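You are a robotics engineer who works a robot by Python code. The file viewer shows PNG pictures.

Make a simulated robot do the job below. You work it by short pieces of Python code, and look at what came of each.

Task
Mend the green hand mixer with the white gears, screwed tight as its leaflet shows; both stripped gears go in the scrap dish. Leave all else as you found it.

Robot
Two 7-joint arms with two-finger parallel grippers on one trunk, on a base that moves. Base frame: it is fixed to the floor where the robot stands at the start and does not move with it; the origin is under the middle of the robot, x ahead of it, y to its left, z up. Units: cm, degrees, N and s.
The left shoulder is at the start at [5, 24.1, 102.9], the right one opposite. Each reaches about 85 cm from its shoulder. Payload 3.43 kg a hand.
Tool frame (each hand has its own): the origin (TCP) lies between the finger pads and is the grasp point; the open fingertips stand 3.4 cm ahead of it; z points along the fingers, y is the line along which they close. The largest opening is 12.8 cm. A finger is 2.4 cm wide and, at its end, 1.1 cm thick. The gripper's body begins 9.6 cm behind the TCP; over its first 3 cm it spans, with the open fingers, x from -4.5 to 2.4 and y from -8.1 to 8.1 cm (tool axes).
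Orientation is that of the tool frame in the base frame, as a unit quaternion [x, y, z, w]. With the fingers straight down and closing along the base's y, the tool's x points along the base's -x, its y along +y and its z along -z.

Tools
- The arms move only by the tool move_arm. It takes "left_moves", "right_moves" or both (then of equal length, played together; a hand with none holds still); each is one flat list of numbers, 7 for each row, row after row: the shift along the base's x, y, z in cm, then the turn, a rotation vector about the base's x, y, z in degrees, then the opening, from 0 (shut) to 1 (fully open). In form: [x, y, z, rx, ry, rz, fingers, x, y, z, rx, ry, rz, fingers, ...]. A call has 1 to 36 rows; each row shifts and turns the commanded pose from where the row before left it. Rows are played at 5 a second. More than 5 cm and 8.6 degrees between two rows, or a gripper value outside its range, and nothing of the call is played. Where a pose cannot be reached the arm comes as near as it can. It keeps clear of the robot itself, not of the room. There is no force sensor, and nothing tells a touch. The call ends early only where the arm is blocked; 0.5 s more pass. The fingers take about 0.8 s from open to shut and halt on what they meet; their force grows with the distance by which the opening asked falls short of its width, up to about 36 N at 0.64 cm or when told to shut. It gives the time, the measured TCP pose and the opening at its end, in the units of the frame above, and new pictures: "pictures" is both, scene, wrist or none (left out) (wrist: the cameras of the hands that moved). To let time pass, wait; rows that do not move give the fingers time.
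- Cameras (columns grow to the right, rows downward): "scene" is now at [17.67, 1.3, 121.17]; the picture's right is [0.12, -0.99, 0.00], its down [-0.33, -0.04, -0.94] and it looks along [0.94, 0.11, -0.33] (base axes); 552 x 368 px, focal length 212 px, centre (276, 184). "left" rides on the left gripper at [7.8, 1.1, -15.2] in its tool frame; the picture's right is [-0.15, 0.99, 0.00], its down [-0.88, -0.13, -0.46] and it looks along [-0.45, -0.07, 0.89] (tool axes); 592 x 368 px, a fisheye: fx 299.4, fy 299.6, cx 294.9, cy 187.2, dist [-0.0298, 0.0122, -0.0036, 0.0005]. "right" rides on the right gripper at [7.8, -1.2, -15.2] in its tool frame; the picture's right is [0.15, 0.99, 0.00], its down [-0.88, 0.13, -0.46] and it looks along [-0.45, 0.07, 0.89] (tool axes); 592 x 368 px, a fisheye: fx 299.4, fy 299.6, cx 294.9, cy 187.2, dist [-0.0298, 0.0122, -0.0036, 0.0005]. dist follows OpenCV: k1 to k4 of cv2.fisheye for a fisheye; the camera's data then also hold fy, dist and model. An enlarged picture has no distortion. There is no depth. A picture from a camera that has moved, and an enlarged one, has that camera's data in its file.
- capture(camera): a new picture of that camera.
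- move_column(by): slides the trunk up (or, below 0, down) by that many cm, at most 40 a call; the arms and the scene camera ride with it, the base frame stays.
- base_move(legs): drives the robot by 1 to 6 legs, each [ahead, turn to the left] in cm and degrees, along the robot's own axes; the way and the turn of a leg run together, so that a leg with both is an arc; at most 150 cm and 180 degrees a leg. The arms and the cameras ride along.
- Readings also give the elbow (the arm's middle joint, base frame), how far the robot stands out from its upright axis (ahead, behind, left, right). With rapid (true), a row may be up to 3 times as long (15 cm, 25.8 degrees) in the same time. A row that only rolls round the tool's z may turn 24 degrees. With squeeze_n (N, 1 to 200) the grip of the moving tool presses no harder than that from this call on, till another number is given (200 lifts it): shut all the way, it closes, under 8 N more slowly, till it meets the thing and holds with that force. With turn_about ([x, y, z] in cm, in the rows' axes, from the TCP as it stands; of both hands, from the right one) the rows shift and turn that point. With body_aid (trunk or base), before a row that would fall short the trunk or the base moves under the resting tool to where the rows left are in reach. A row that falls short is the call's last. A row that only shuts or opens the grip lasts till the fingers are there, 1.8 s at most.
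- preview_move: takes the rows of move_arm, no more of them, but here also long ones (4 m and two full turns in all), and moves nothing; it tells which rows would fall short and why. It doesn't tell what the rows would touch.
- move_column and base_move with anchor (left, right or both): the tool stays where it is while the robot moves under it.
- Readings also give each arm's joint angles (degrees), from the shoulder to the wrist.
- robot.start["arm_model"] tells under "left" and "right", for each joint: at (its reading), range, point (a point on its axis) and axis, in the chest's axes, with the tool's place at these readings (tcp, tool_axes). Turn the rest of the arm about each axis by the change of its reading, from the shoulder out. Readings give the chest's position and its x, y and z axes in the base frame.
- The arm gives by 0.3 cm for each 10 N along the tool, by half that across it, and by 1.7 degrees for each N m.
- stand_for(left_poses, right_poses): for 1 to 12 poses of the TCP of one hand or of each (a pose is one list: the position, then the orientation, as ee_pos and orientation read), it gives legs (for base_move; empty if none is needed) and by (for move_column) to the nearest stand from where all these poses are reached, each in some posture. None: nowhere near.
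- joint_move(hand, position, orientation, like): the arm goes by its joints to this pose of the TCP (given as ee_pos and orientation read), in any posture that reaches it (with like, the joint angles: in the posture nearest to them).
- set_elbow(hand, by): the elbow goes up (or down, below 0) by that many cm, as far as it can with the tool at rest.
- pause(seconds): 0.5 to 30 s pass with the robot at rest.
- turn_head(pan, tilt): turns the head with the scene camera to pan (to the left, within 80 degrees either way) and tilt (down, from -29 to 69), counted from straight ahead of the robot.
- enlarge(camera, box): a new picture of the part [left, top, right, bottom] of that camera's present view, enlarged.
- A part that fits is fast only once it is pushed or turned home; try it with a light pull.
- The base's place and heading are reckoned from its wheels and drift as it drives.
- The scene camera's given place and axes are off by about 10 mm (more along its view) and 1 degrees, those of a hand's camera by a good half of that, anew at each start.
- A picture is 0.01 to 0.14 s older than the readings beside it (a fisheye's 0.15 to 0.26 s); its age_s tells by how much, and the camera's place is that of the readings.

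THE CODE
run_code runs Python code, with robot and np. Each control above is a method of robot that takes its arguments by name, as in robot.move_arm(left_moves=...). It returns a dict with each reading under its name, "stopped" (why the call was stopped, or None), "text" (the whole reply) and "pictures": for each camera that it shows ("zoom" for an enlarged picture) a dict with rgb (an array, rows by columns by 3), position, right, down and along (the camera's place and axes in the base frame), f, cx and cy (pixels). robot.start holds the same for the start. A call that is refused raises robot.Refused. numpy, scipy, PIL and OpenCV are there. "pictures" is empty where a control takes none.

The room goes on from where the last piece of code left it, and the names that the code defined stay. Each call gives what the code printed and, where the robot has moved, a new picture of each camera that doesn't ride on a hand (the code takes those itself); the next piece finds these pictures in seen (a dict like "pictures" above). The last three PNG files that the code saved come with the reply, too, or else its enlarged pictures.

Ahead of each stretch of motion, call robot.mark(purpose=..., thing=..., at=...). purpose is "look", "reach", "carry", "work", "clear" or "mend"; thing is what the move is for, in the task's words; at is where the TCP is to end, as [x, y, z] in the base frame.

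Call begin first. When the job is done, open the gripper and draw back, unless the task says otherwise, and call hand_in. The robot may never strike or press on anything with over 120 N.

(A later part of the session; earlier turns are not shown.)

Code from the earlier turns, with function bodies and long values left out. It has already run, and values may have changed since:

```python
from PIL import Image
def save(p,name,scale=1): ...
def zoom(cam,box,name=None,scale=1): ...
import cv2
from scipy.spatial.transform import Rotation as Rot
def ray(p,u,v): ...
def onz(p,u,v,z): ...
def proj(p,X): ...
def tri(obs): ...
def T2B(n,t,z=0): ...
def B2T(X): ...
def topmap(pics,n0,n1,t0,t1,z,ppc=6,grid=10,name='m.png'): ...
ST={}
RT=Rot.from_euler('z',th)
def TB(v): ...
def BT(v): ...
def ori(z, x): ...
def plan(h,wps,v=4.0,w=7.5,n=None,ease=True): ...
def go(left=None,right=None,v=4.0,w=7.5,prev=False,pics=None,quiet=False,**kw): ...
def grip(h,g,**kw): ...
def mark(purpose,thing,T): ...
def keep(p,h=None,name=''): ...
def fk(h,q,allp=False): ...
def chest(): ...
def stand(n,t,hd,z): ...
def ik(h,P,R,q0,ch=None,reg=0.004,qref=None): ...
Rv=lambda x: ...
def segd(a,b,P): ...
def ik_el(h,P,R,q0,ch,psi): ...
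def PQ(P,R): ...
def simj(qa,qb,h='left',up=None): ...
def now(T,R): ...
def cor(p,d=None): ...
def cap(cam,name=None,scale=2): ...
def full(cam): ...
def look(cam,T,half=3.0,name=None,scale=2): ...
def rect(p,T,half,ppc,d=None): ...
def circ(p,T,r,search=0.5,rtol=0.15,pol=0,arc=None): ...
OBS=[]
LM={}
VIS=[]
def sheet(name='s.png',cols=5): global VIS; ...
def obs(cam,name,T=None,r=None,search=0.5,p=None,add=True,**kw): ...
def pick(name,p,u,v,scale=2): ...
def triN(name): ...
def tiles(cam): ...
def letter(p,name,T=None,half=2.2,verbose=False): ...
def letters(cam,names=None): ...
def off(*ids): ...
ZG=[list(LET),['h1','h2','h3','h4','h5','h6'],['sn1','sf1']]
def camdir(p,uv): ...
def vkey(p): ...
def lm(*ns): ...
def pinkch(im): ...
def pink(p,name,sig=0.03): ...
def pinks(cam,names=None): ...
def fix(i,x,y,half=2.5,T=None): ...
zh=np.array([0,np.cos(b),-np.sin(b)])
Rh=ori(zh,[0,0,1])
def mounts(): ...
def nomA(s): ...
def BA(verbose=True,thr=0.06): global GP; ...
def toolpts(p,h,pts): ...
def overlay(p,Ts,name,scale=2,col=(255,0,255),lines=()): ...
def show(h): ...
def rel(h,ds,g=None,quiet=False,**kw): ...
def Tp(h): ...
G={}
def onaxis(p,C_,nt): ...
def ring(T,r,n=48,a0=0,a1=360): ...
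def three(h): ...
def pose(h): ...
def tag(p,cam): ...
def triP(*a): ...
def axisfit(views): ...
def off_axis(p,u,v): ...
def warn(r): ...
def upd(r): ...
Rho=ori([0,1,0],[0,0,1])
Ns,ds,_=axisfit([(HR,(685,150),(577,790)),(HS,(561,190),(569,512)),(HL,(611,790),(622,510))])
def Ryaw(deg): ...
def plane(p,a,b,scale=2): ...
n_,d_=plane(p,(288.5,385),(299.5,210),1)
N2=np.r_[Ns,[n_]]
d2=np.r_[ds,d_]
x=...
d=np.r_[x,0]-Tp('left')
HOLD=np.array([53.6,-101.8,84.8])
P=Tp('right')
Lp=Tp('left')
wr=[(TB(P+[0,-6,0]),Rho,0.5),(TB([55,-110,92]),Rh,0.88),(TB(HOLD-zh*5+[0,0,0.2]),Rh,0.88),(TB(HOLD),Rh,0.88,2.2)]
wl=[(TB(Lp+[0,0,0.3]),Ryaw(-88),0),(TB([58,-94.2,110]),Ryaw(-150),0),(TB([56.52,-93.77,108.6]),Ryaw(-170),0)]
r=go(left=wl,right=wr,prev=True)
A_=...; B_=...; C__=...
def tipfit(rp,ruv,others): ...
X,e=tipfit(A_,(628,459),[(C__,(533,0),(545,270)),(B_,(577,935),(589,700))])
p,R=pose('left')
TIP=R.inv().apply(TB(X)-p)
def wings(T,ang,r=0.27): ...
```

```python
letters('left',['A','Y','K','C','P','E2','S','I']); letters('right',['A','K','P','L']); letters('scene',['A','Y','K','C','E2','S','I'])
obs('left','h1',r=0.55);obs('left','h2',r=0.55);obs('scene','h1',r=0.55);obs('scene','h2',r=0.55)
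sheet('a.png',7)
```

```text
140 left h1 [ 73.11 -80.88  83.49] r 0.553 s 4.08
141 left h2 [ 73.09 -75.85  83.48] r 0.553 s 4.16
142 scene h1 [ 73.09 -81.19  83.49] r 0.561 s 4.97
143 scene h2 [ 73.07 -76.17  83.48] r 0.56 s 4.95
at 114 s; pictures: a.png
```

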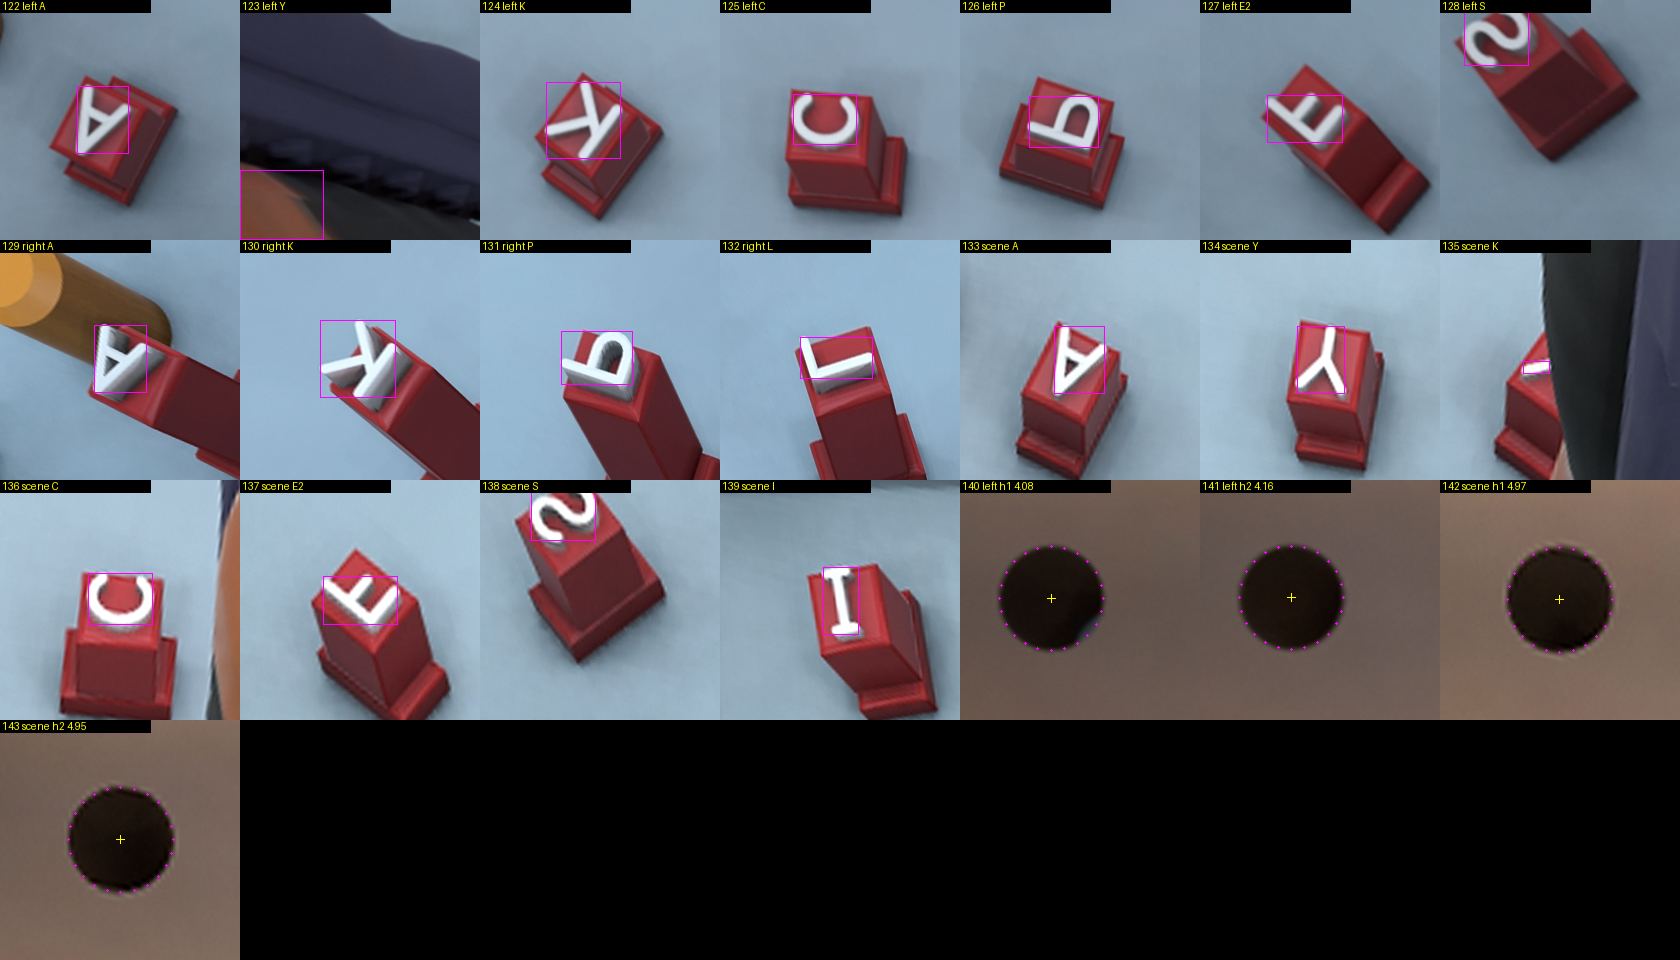

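```python
off(123,128,135,138); LM['S']['T']=np.array([80.6,-72.9,84]); OBS[120]['sig']=0.04
BA(); lm('sn4','sf4','sn3','sf3','wh3','oh3','p1','h1')
X,e=tipfit(A_,(628,459),[(C__,(533,0),(545,270)),(B_,(577,935),(589,700))]); print('tip',X,e)
p,R=pose('left'); TIP=R.inv().apply(TB(X)-p); print('tool frame',TIP)
C_,rr,s,vis=circ(C__,LM['sf4']['T'],0.39,search=0.3,rtol=0.02,arc=(200,340)); print('scene sf',C_); VIS.append(('s',vis)); sheet('b.png')
overlay(C__,[X,LM['sf4']['T']],'a.png',lines=[ring(LM['sf4']['T'],0.39)])
```

```text
left [ 0.47  0.02  0.41 -0.46 -0.17  0.01] +- [0.02 0.04 0.07 0.08 0.05 0.05]
right [-0.05 -0.26 -0.53  0.63  0.3  -0.56] +- [0.02 0.04 0.07 0.08 0.06 0.06]
scene [-0.27 -0.3  -0.82 -0.38  0.32  0.44] +- [0.1  0.12 0.12 0.11 0.1  0.07]
GP [  2.36   2.9    5.29 -10.58] gres 1.0 rms 0.016 view noise [0.04 0.02 0.02 0.02 0.03 0.01] big: []
sn4 [ 50.75 -93.66  89.48] +- [0.03 0.03 0.06]
sf4 [ 56.56 -93.68  89.48] +- [0.03 0.04 0.06]
sn3 [ 50.71 -93.68  89.44] +- [0.03 0.04 0.06]
sf3 [ 56.53 -93.68  89.45] +- [0.03 0.04 0.06]
wh3 [  53.64 -102.74   90.65] +- [0.03 0.04 0.05]
oh3 [ 53.69 -89.49  89.  ] +- [0.05 0.06 0.17]
p1 [  55.84 -104.46   82.19] +- [0.04 0.05 0.07]
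h1 [ 73.11 -81.09  83.49] +- [0.04 0.06 0.07]
tip [ 56.74 -93.82  91.03] [-0.03  0.01 -0.   -0.   -0.03]
tool frame [-0.11 -0.05 17.43]
scene sf [ 56.57 -93.72  89.48]
at 114 s; pictures: b.png, a.png
```

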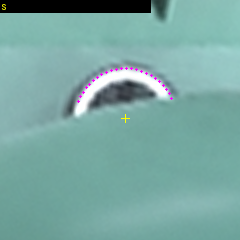

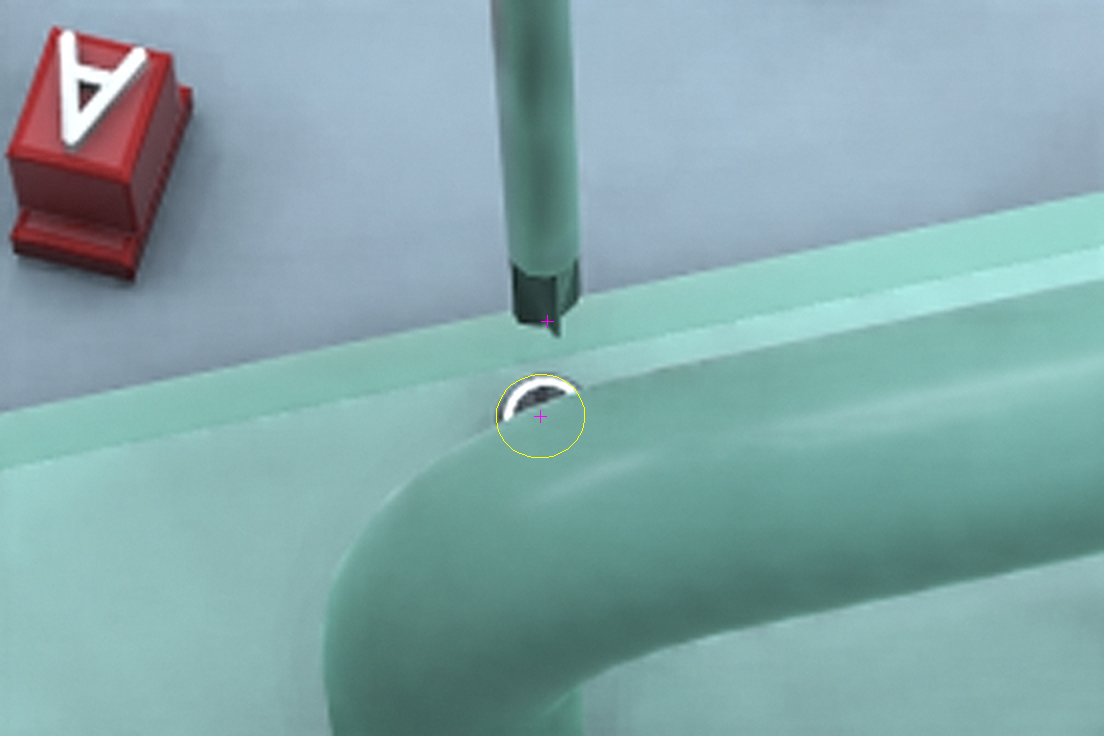

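```python
TIP=np.array([-0.07,-0.04,17.45])
def tipT(): p,R=pose('left'); return BT(p+R.apply(TIP))
def yaw(): M=(RT.inv()*pose('left')[1]).as_matrix(); return np.degrees(np.arctan2(-M[0,0],M[1,0]))
def tiplook(S,name='a.png',half=1.6):
    ps=[look(c,S,half) for c in('right','scene','left')]
    im=Image.new('RGB',(1500,500))
    for i,p in enumerate(ps):
        if p is None: continue
        o=overlay(p,[tipT()],None,scale=1); w,h=o.size; o=o.crop(((w-h)//2,0,(w+h)//2,h)).resize((500,500),Image.LANCZOS); im.paste(o,(500*i,0))
    im.save(name); return ps
mark('work','unscrew the far screw',[56.57,-93.7,106.6])
rel('left',[(-0.10,0.07,-0.6,0,0,-5),(-0.07,0.05,-0.6,0,0,-4),(0,0,-0.3),(0,0,-0.2),(0,0,0)])
print(tipT(),yaw()); ps=tiplook(LM['sf4']['T']+[0,0,0.3])
```

```text
left T [56.39 -93.76 106.77] z [0.003 -0.004 -1.000] x [0.019 -1.000 0.005] gap 2.89 q [95 10 -80 105 98 -99 -168] elb [60 -64 125] t 114.8
[ 56.49 -93.77  89.32] -178.93856930052667
at 115 s; pictures: scene, a.png
```

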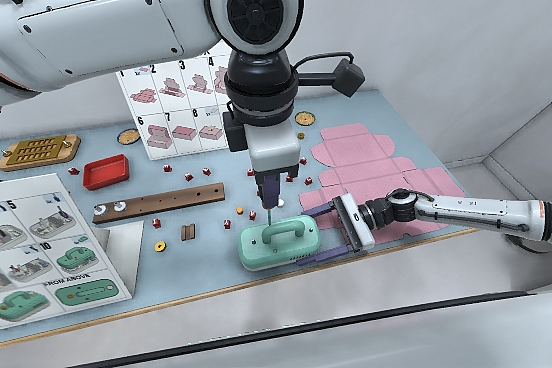

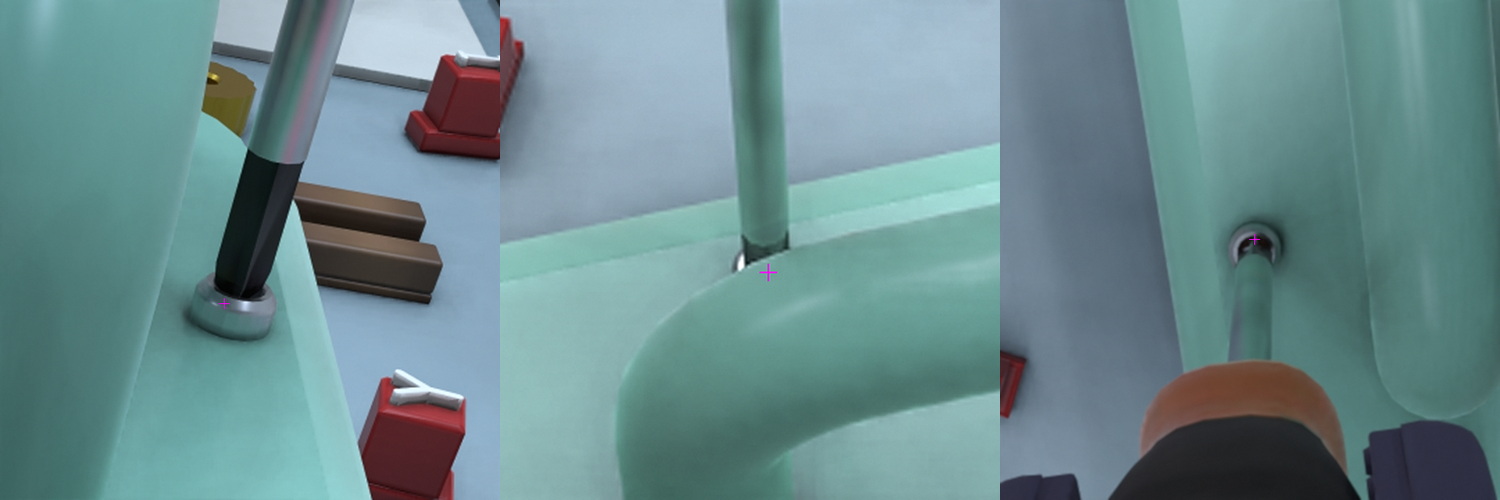

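```python
def roll(deg,dz=0,step=20,pre=(),post=(),quiet=False):
    n=int(np.ceil(abs(deg)/step)); rows=list(pre)
    w=np.ones(n+1); w[0]=w[-1]=0.5; w/=w.sum()
    rows+=[(0,0,dz*k,0,0,deg*k) for k in w]+list(post)
    return rel('left',rows,rapid=True,quiet=quiet)
H0=look('right',LM['sf4']['T'],1.2)
rel('left',[(0.02,0.02,-0.2),(0,0,-0.2),(0,0,0)]); print(tipT()); H1=look('right',LM['sf4']['T'],1.2)
roll(100,step=12); print(tipT(),yaw()); show('right'); H2=look('right',LM['sf4']['T'],1.2)
def strip(ps,name,S=480):
    im=Image.new('RGB',(S*len(ps),S))
    for i,p in enumerate(ps):
        o=Image.fromarray(p['rgb']) if isinstance(p,dict) else p; w,h=o.size; im.paste(o.crop(((w-h)//2,0,(w+h)//2,h)).resize((S,S),Image.LANCZOS),(S*i,0))
    im.save(name)
strip([H0,H1,H2],'b.png'); ps=tiplook(LM['sf4']['T']+[0,0,0.3])
```

```text
left T [56.36 -93.74 106.61] z [0.004 -0.003 -1.000] x [0.018 -1.000 0.003] gap 2.89 q [95 10 -80 105 97 -99 -168] elb [59 -64 125] t 116.0
[ 56.47 -93.73  89.16]
left T [56.48 -93.78 106.67] z [0.009 0.002 -1.000] x [0.984 0.180 0.009] gap 2.89 q [101 10 -85 105 102 -94 -70] elb [59 -64 128] t 118.4
[ 56.57 -93.73  89.22] -79.61122626569617
right T [53.63 -101.80 84.75] z [-0.005 0.945 -0.328] x [-0.002 0.328 0.945] gap 9.17 q [44 61 -89 101 -26 42 -118] elb [35 -140 110] t 118.4
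at 118 s; pictures: scene, b.png, a.png
```

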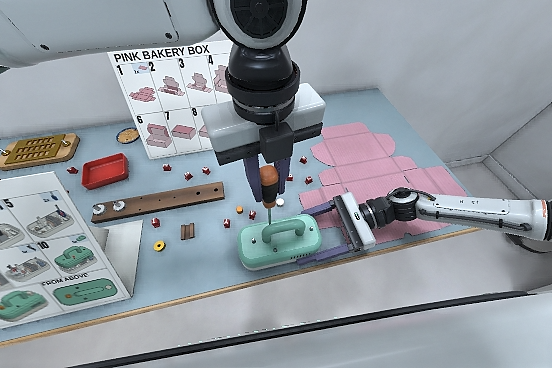

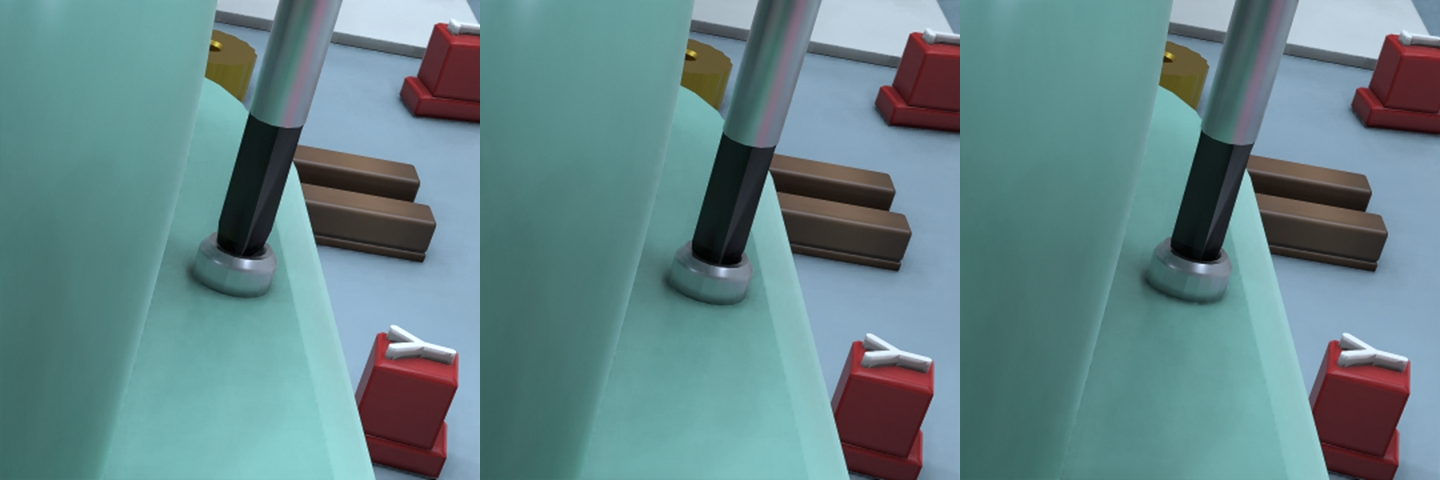

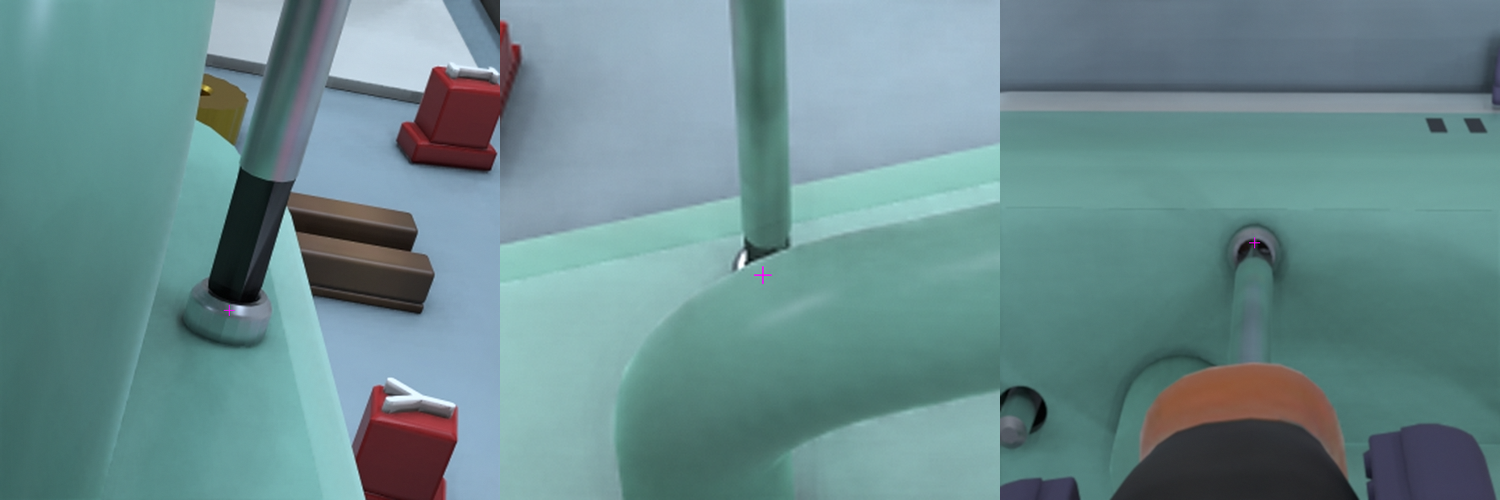

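```python
def fbox(T,half,cam='right'):
    F=cor(full(cam)); X=TB(T); u,v=proj(F,X)[0]; h=half/np.linalg.norm(X-F['position'])*F['f']; return [int(round(x)) for x in(u-h,v-h,u+h,v+h)]
BOXF=fbox(LM['sf4']['T']+[0,0,0.3],1.3); BOXN=fbox(LM['sn4']['T']+[0,0,0.3],1.3)
REFP=look('right',LM['sf4']['T'],1.2)
def headz(p,S):
    q=dict(p)
    for k in('position','right','down','along'): q[k]=REFP[k]
    best=None
    for z in np.arange(89.3,90.7,0.25):
        C_,rr,s,vis=circ(q,[S[0],S[1],z-0.12],0.475,search=0.35,rtol=0.01,arc=(-50,50)); X,e=onaxis(q,C_,S)
        if best is None or s>best[0]: best=(s,X,vis)
    return best
def rise(p,ref):
    # shift of the head along the upright, by template matching in plane-of-axis pictures
    def side(p):
        q=dict(p)
        for k in('position','right','down','along'): q[k]=REFP[k]
        nn,zz=np.meshgrid(np.arange(-0.7,0.7,0.005),np.arange(90.9,88.6,-0.005)); X=TB(np.stack([S_[0]+nn,np.full_like(nn,S_[1]-0.4),zz],-1).reshape(-1,3))
        uv=proj(cor(q),X).reshape(*nn.shape,2).astype(np.float32); return cv2.remap(p['rgb'],uv[...,0],uv[...,1],cv2.INTER_CUBIC)
    a,b=side(ref),side(p); t=a[280:370,45:235]; m=cv2.matchTemplate(b.astype(np.float32),t.astype(np.float32),cv2.TM_CCOEFF_NORMED); y,x=np.unravel_index(m.argmax(),m.shape)
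    return round((280-y)*0.005,3),round((x-45)*0.005,3),round(float(m.max()),2),b
S_=LM['sf4']['T']
print(rise(H1,H0)[:3],rise(H2,H0)[:3])
rows=[0,0,0,0,0,235,0]
print(robot.preview_move(left_moves=[0,0,0,0,0,120,0,0,0,0,0,0,115,0])['text'])
roll(235,dz=0.065,step=22); print(tipT(),yaw()); H3=tag(zoom('right',BOXF),'right'); r_=rise(H3,H0); print(r_[:3])
strip([H0,H3,Image.fromarray(r_[3]).rotate(90,expand=True)],'b.png'); ps=tiplook(LM['sf4']['T']+[0,0,0.3])
```

```text
(np.float64(-0.01), np.float64(-0.005), 1.0) (np.float64(-0.01), np.float64(-0.02), 0.98)
every row is in reach
left T [56.33 -93.81 106.76] z [0.001 -0.001 -1.000] x [-0.413 -0.911 0.001] gap 2.89 q [122 8 -106 105 120 -73 157] elb [55 -65 138] t 121.1
[ 56.41 -93.79  89.31] 155.58100888623272
(np.float64(0.035), np.float64(-0.015), 0.92)
at 121 s; pictures: scene, b.png, a.png
```

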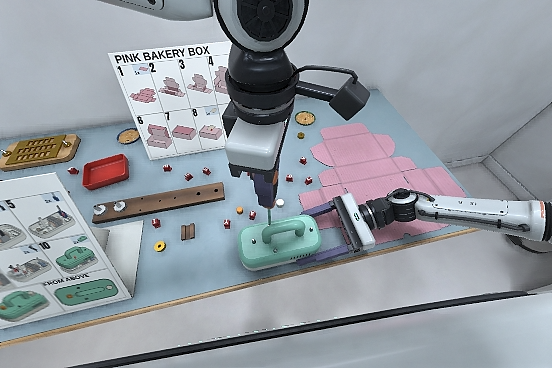

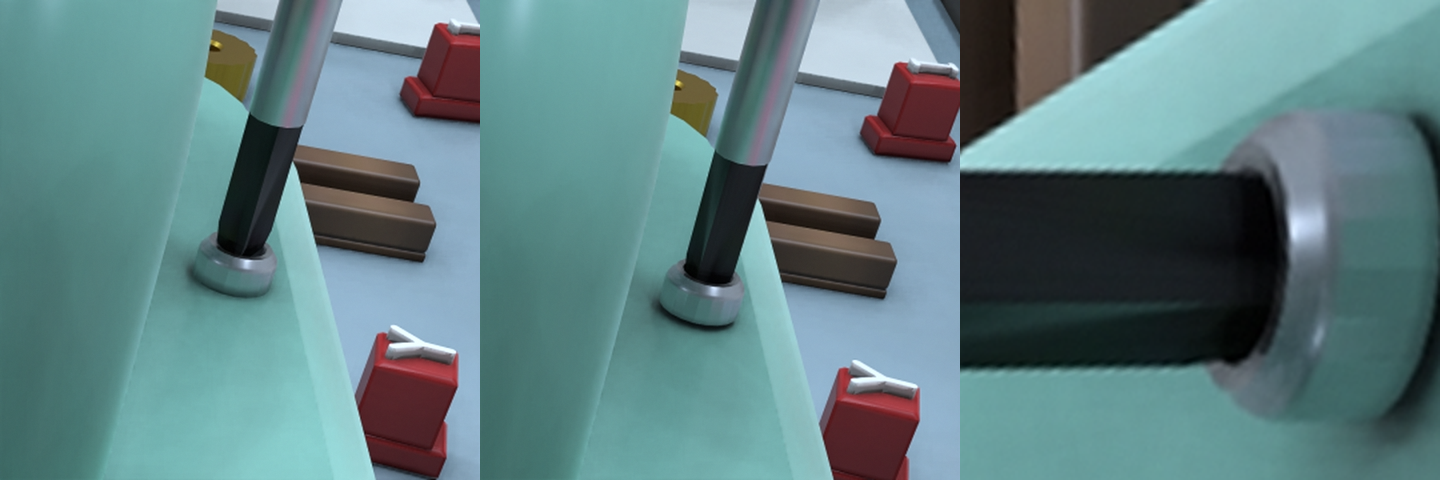

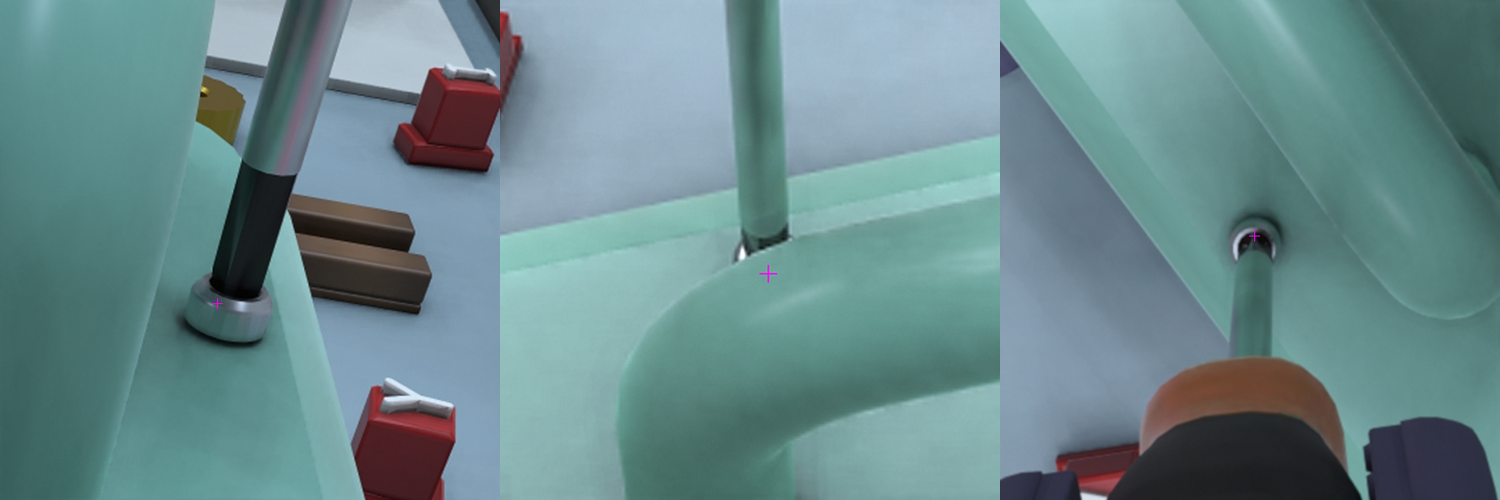

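```python
def spin(deg,dz=0,step=24):
    n=int(np.ceil(abs(deg)/step-0.4)); w=np.ones(n+1); w[0]=w[-1]=0.7; w/=w.sum(); return [(0,0,dz*k,0,0,deg*k) for k in w]
def cycle(sign=1,dz=0.06,deg=270,up=0.7,shift=(0,0)):
    rows=[(0,0,up*0.6),(0,0,up*0.4)]+spin(-sign*deg)+[(shift[0],shift[1],-up*0.45),(0,0,-up*0.35),(0,0,-up*0.2)]+spin(sign*deg,dz)
    return rel('left',rows,rapid=True,quiet=True)
cycle(); show('left'); print(tipT(),yaw()); H4=tag(zoom('right',BOXF),'right'); r_=rise(H4,H0); print(r_[:3])
strip([H3,H4],'b.png',600)
```

```text
left T [56.43 -93.75 106.80] z [-0.002 -0.002 -1.000] x [-0.411 -0.912 0.002] gap 2.89 q [120 9 -104 104 118 -75 158] elb [56 -64 138] t 127.4
[ 56.46 -93.73  89.35] 155.7291181843217
(np.float64(0.095), np.float64(-0.025), 0.89)
at 127 s; pictures: scene, b.png
```

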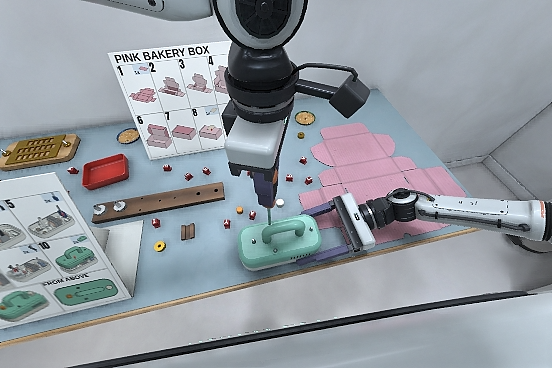

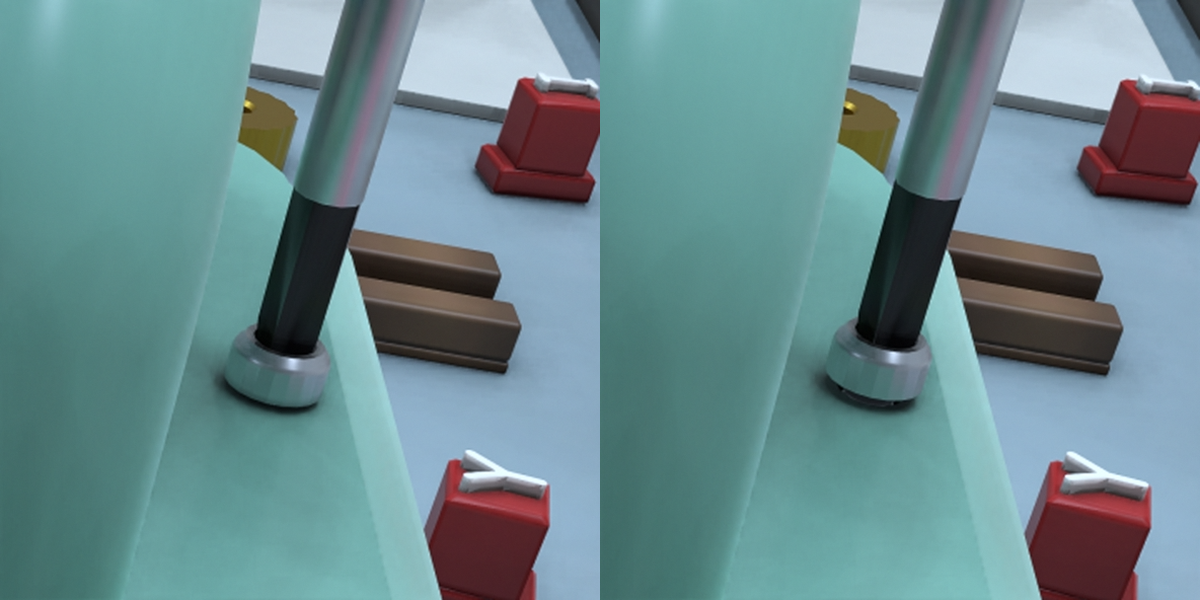

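```python
HS_=[H4]; last=0.095; prevH=H4
for k in range(3):
    cycle(); H=tag(zoom('right',BOXF),'right'); r_=rise(H,H0); print(k,r_[:3],tipT(),round(yaw(),1),ST['left_joint angles'][6],ST['time_s']); HS_.append(H)
    if r_[0]-last<0.035: break
    last=r_[0]
strip(HS_[-3:],'b.png',500)
```

```text
0 (np.float64(0.155), np.float64(-0.03), 0.88) [ 56.51 -93.81  89.36] 156.1 159.8 133.7
1 (np.float64(0.21), np.float64(-0.025), 0.87) [ 56.38 -93.75  89.48] 156.1 160.2 139.8
2 (np.float64(0.28), np.float64(-0.025), 0.86) [ 56.4  -93.8   89.49] 155.9 160.8 146.1
at 146 s; pictures: scene, b.png
```

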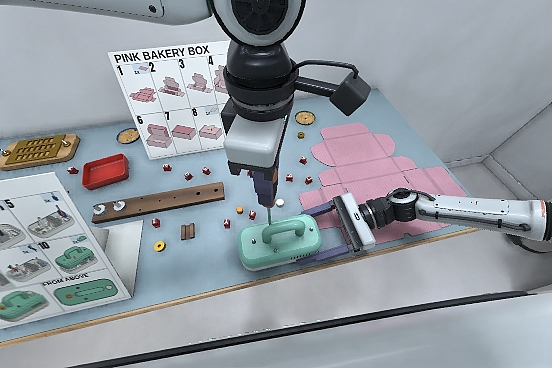

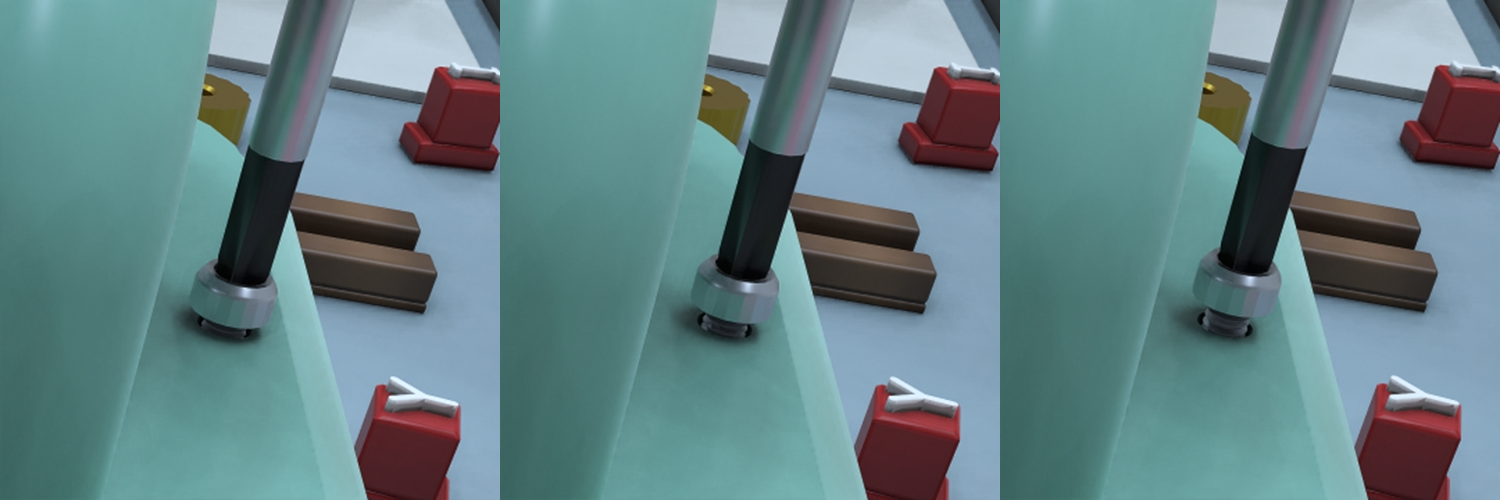

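```python
rel('left',[(0,0,.42),(0,0,.28)]+spin(-270)+[(0,0,0)],rapid=True); print(tipT(),yaw())
tp=tipT(); A_=look('right',tp,1.5,'a.png',2); C__=look('scene',tp,1.5,'c.png',2); B_=look('left',tp,1.5,'b.png',2)
```

```text
left T [56.34 -93.77 107.69] z [0.003 0.001 -1.000] x [0.914 -0.407 0.003] gap 2.89 q [96 9 -78 104 99 -101 -104] elb [60 -65 125] t 149.4
[ 56.35 -93.69  90.24] -113.9888604364419
at 150 s; pictures: scene, a.png, c.png, b.png
```

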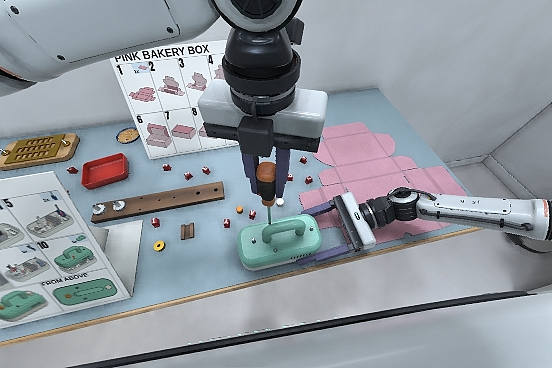

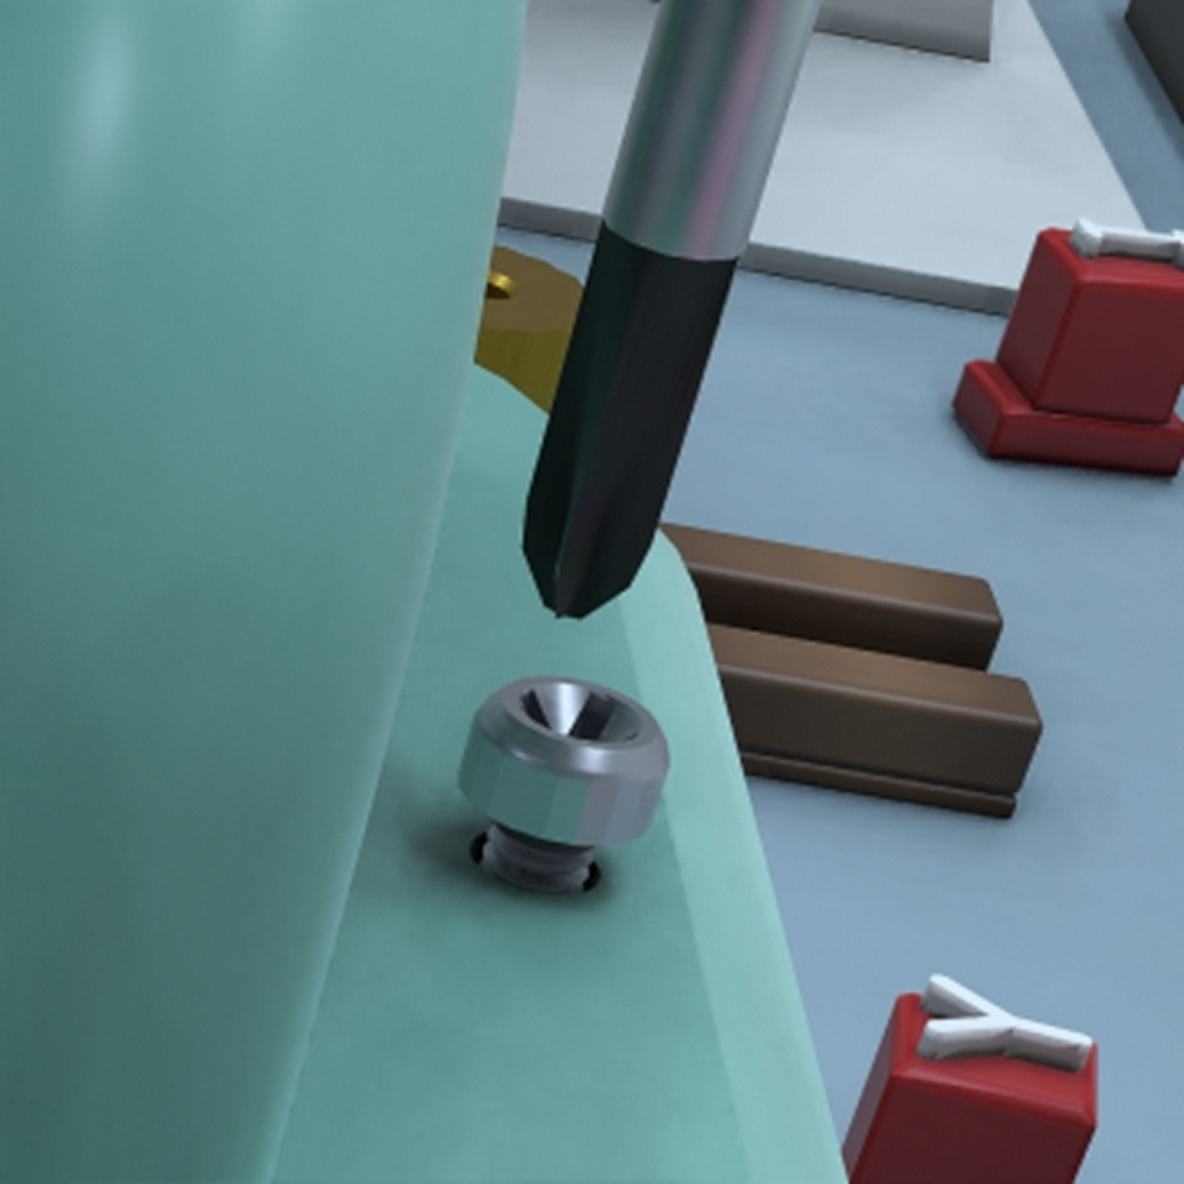

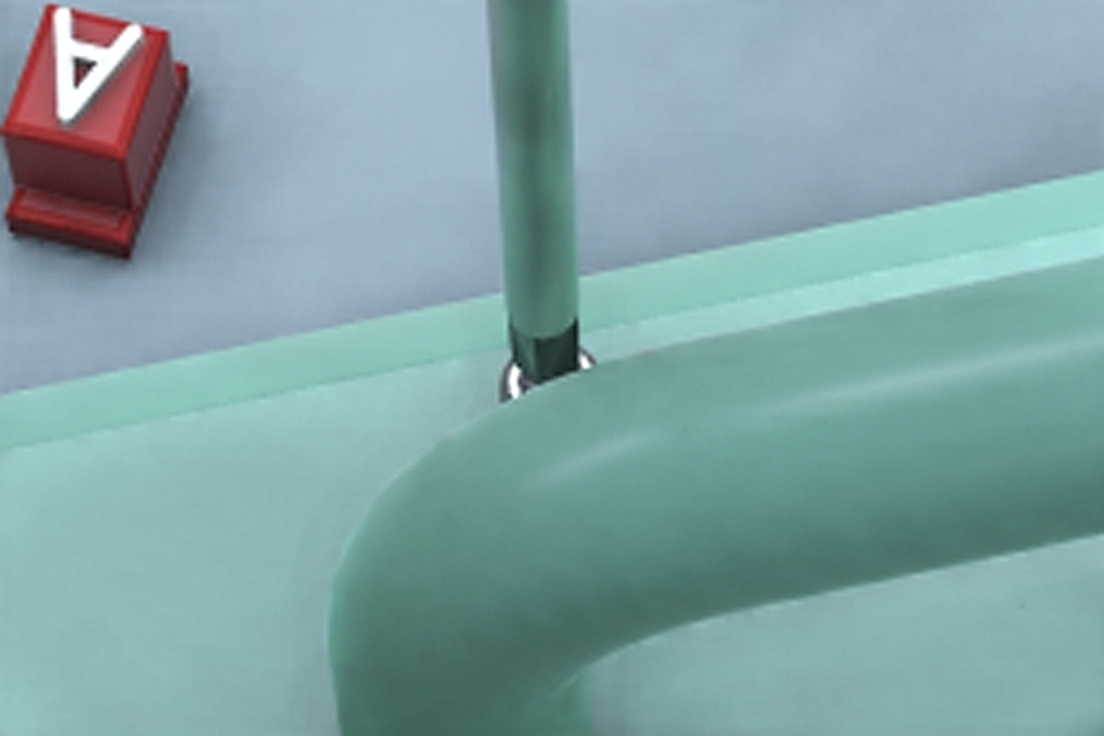

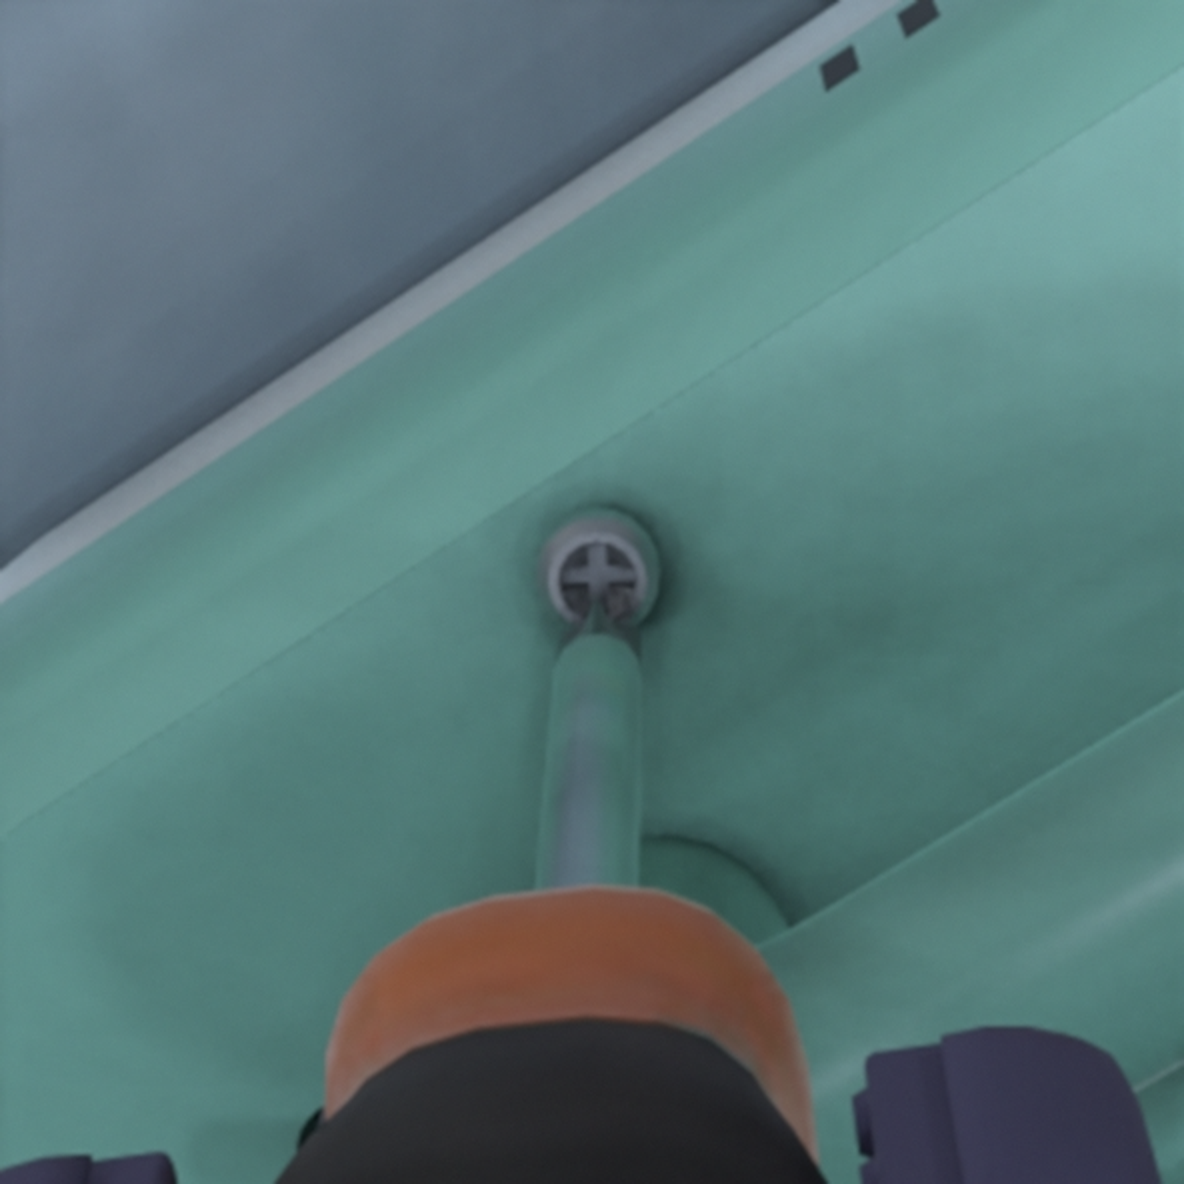

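```python
X,e=tipfit(A_,(567,615),[(C__,(529,0),(543,330)),(B_,(588,885),(597,665))]); print('tip',X,e)
p,R=pose('left'); print('tool frame',R.inv().apply(TB(X)-p))
S=LM['sf4']['T']+[0,0,0.29]
for c_,pp in(('right',A_),('left',B_)):
    C_,rr,s,vis=circ(pp,S,0.287,search=0.3,rtol=0.05); print(c_,C_); VIS.append((c_,vis))
sheet('a.png')
```

```text
tip [ 56.31 -93.7   90.22] [ 0. -0. -0.  0.  0.]
tool frame [-0.1  -0.01 17.47]
right [ 56.53 -93.6   89.77]
left [ 56.36 -93.7   89.77]
at 150 s; pictures: a.png
```

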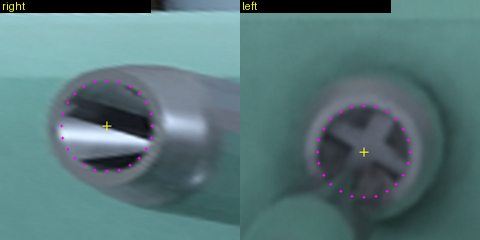

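```python
TIP=np.array([-0.10,-0.025,17.46])
def comp(rows):
    """add the shifts that keep the tip on its upright line while the hand rolls"""
    e=(RT.inv()*pose('left')[1]).apply([TIP[0],TIP[1],0]); out=[]
    for r_ in rows:
        r_=list(r_)+[0]*(6-len(r_)); e2=Rot.from_euler('z',r_[5],degrees=True).apply(e); d=e-e2; e=e2
        out.append((r_[0]+d[0],r_[1]+d[1],r_[2],*r_[3:]))
    return out
def cycle(sign=1,dz=0.06,deg=270,up=0.65,shift=(0,0)):
    rows=[(0,0,up*0.6),(shift[0],shift[1],up*0.4)]+spin(-sign*deg)+[(0,0,-up*0.45),(0,0,-up*0.35),(0,0,-up*0.2)]+spin(sign*deg,dz)
    return rel('left',comp(rows),rapid=True,quiet=True)
rel('left',comp([(0.2,0.02,-.15),(0,0,-.25),(0,0,-.2),(0,0,-.07)]+spin(270,0.06)),rapid=True)
last=0.28
for k in range(4):
    H=tag(zoom('right',BOXF),'right'); r_=rise(H,H0); print(k,r_[:3],tipT(),round(yaw(),1),ST['left_joint angles'][6],ST['time_s']); HS_.append(H)
    if r_[0]-last<0.04 or k==3 or r_[2]<0.75: break
    last=r_[0]; cycle()
strip(HS_[-3:],'b.png',500)
```

```text
left T [56.33 -93.64 107.01] z [-0.005 -0.008 -1.000] x [-0.414 -0.910 0.009] gap 2.89 q [112 10 -96 105 111 -83 161] elb [58 -63 133] t 153.5
0 (np.float64(0.335), np.float64(-0.025), 0.84) [ 56.31 -93.7   89.55] 155.5 161.4 153.5
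1 (np.float64(0.39), np.float64(-0.02), 0.85) [ 56.32 -93.78  89.78] 155.5 159.7 159.8
2 (np.float64(0.39), np.float64(-0.02), 0.84) [ 56.37 -93.81  89.8 ] 155.9 160.7 166.2
at 166 s; pictures: scene, b.png
```

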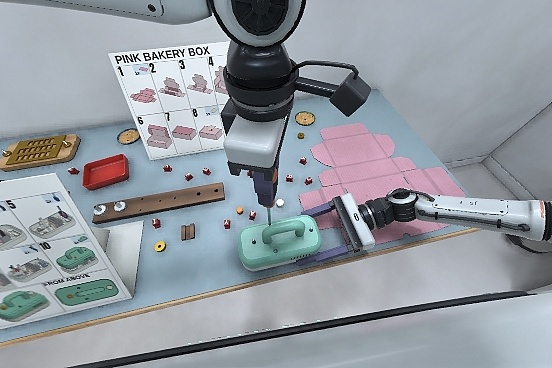

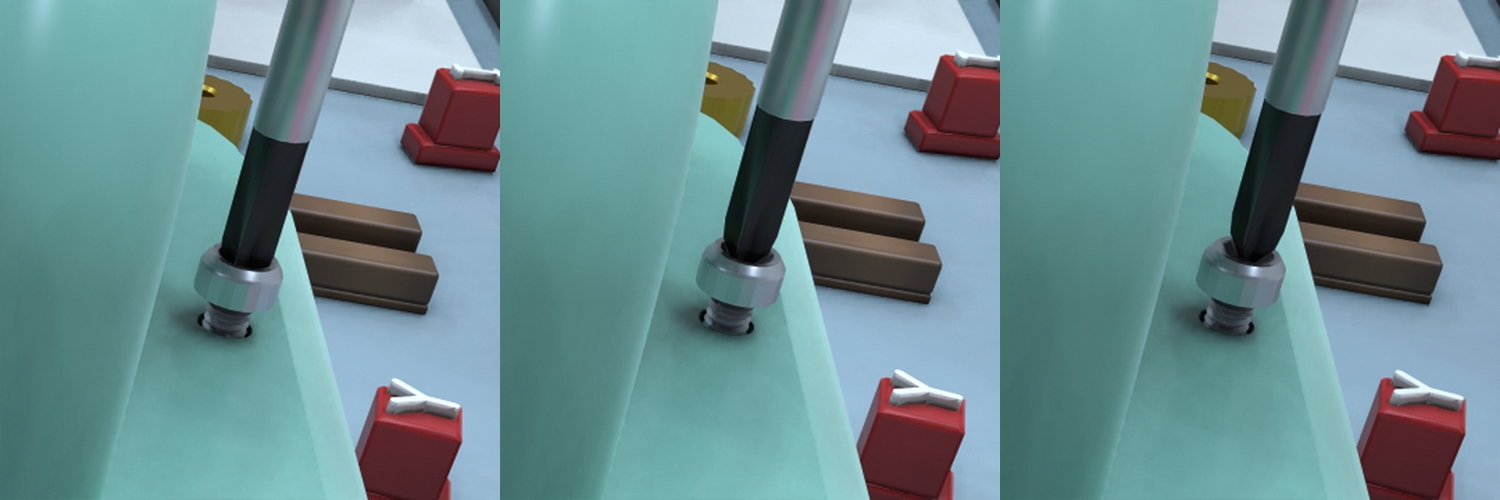

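```python
show('left'); show('right'); three('left'); tp=tipT(); A_=look('right',tp,1.2); C__=look('scene',tp,1.5); B_=look('left',tp,1.5)
overlay(A_,[tp],'a.png',lines=[[tp,tp+[0,0,1.5]]]); overlay(C__,[tp],'c.png',lines=[[tp,tp+[0,0,3]]]); overlay(B_,[tp],'b.png',lines=[[tp,tp+[0,0,5]]])
```

```text
left T [56.28 -93.79 107.26] z [0.001 -0.005 -1.000] x [-0.409 -0.913 0.004] gap 2.89 q [116 10 -99 105 114 -80 161] elb [57 -64 135] t 166.2
right T [53.51 -101.78 84.69] z [-0.004 0.942 -0.335] x [-0.002 0.335 0.942] gap 9.17 q [44 61 -89 101 -26 42 -118] elb [36 -140 110] t 166.2
 read 56.284 -93.795 107.258 | pic 56.284 -93.795 107.258 0.001 -0.005 -1.000 | fk 56.171 -93.816 107.219 0.001 -0.004 -1.000 chest [ 56.11 -72.63 122.14]
at 166 s; pictures: a.png, c.png, b.png
```

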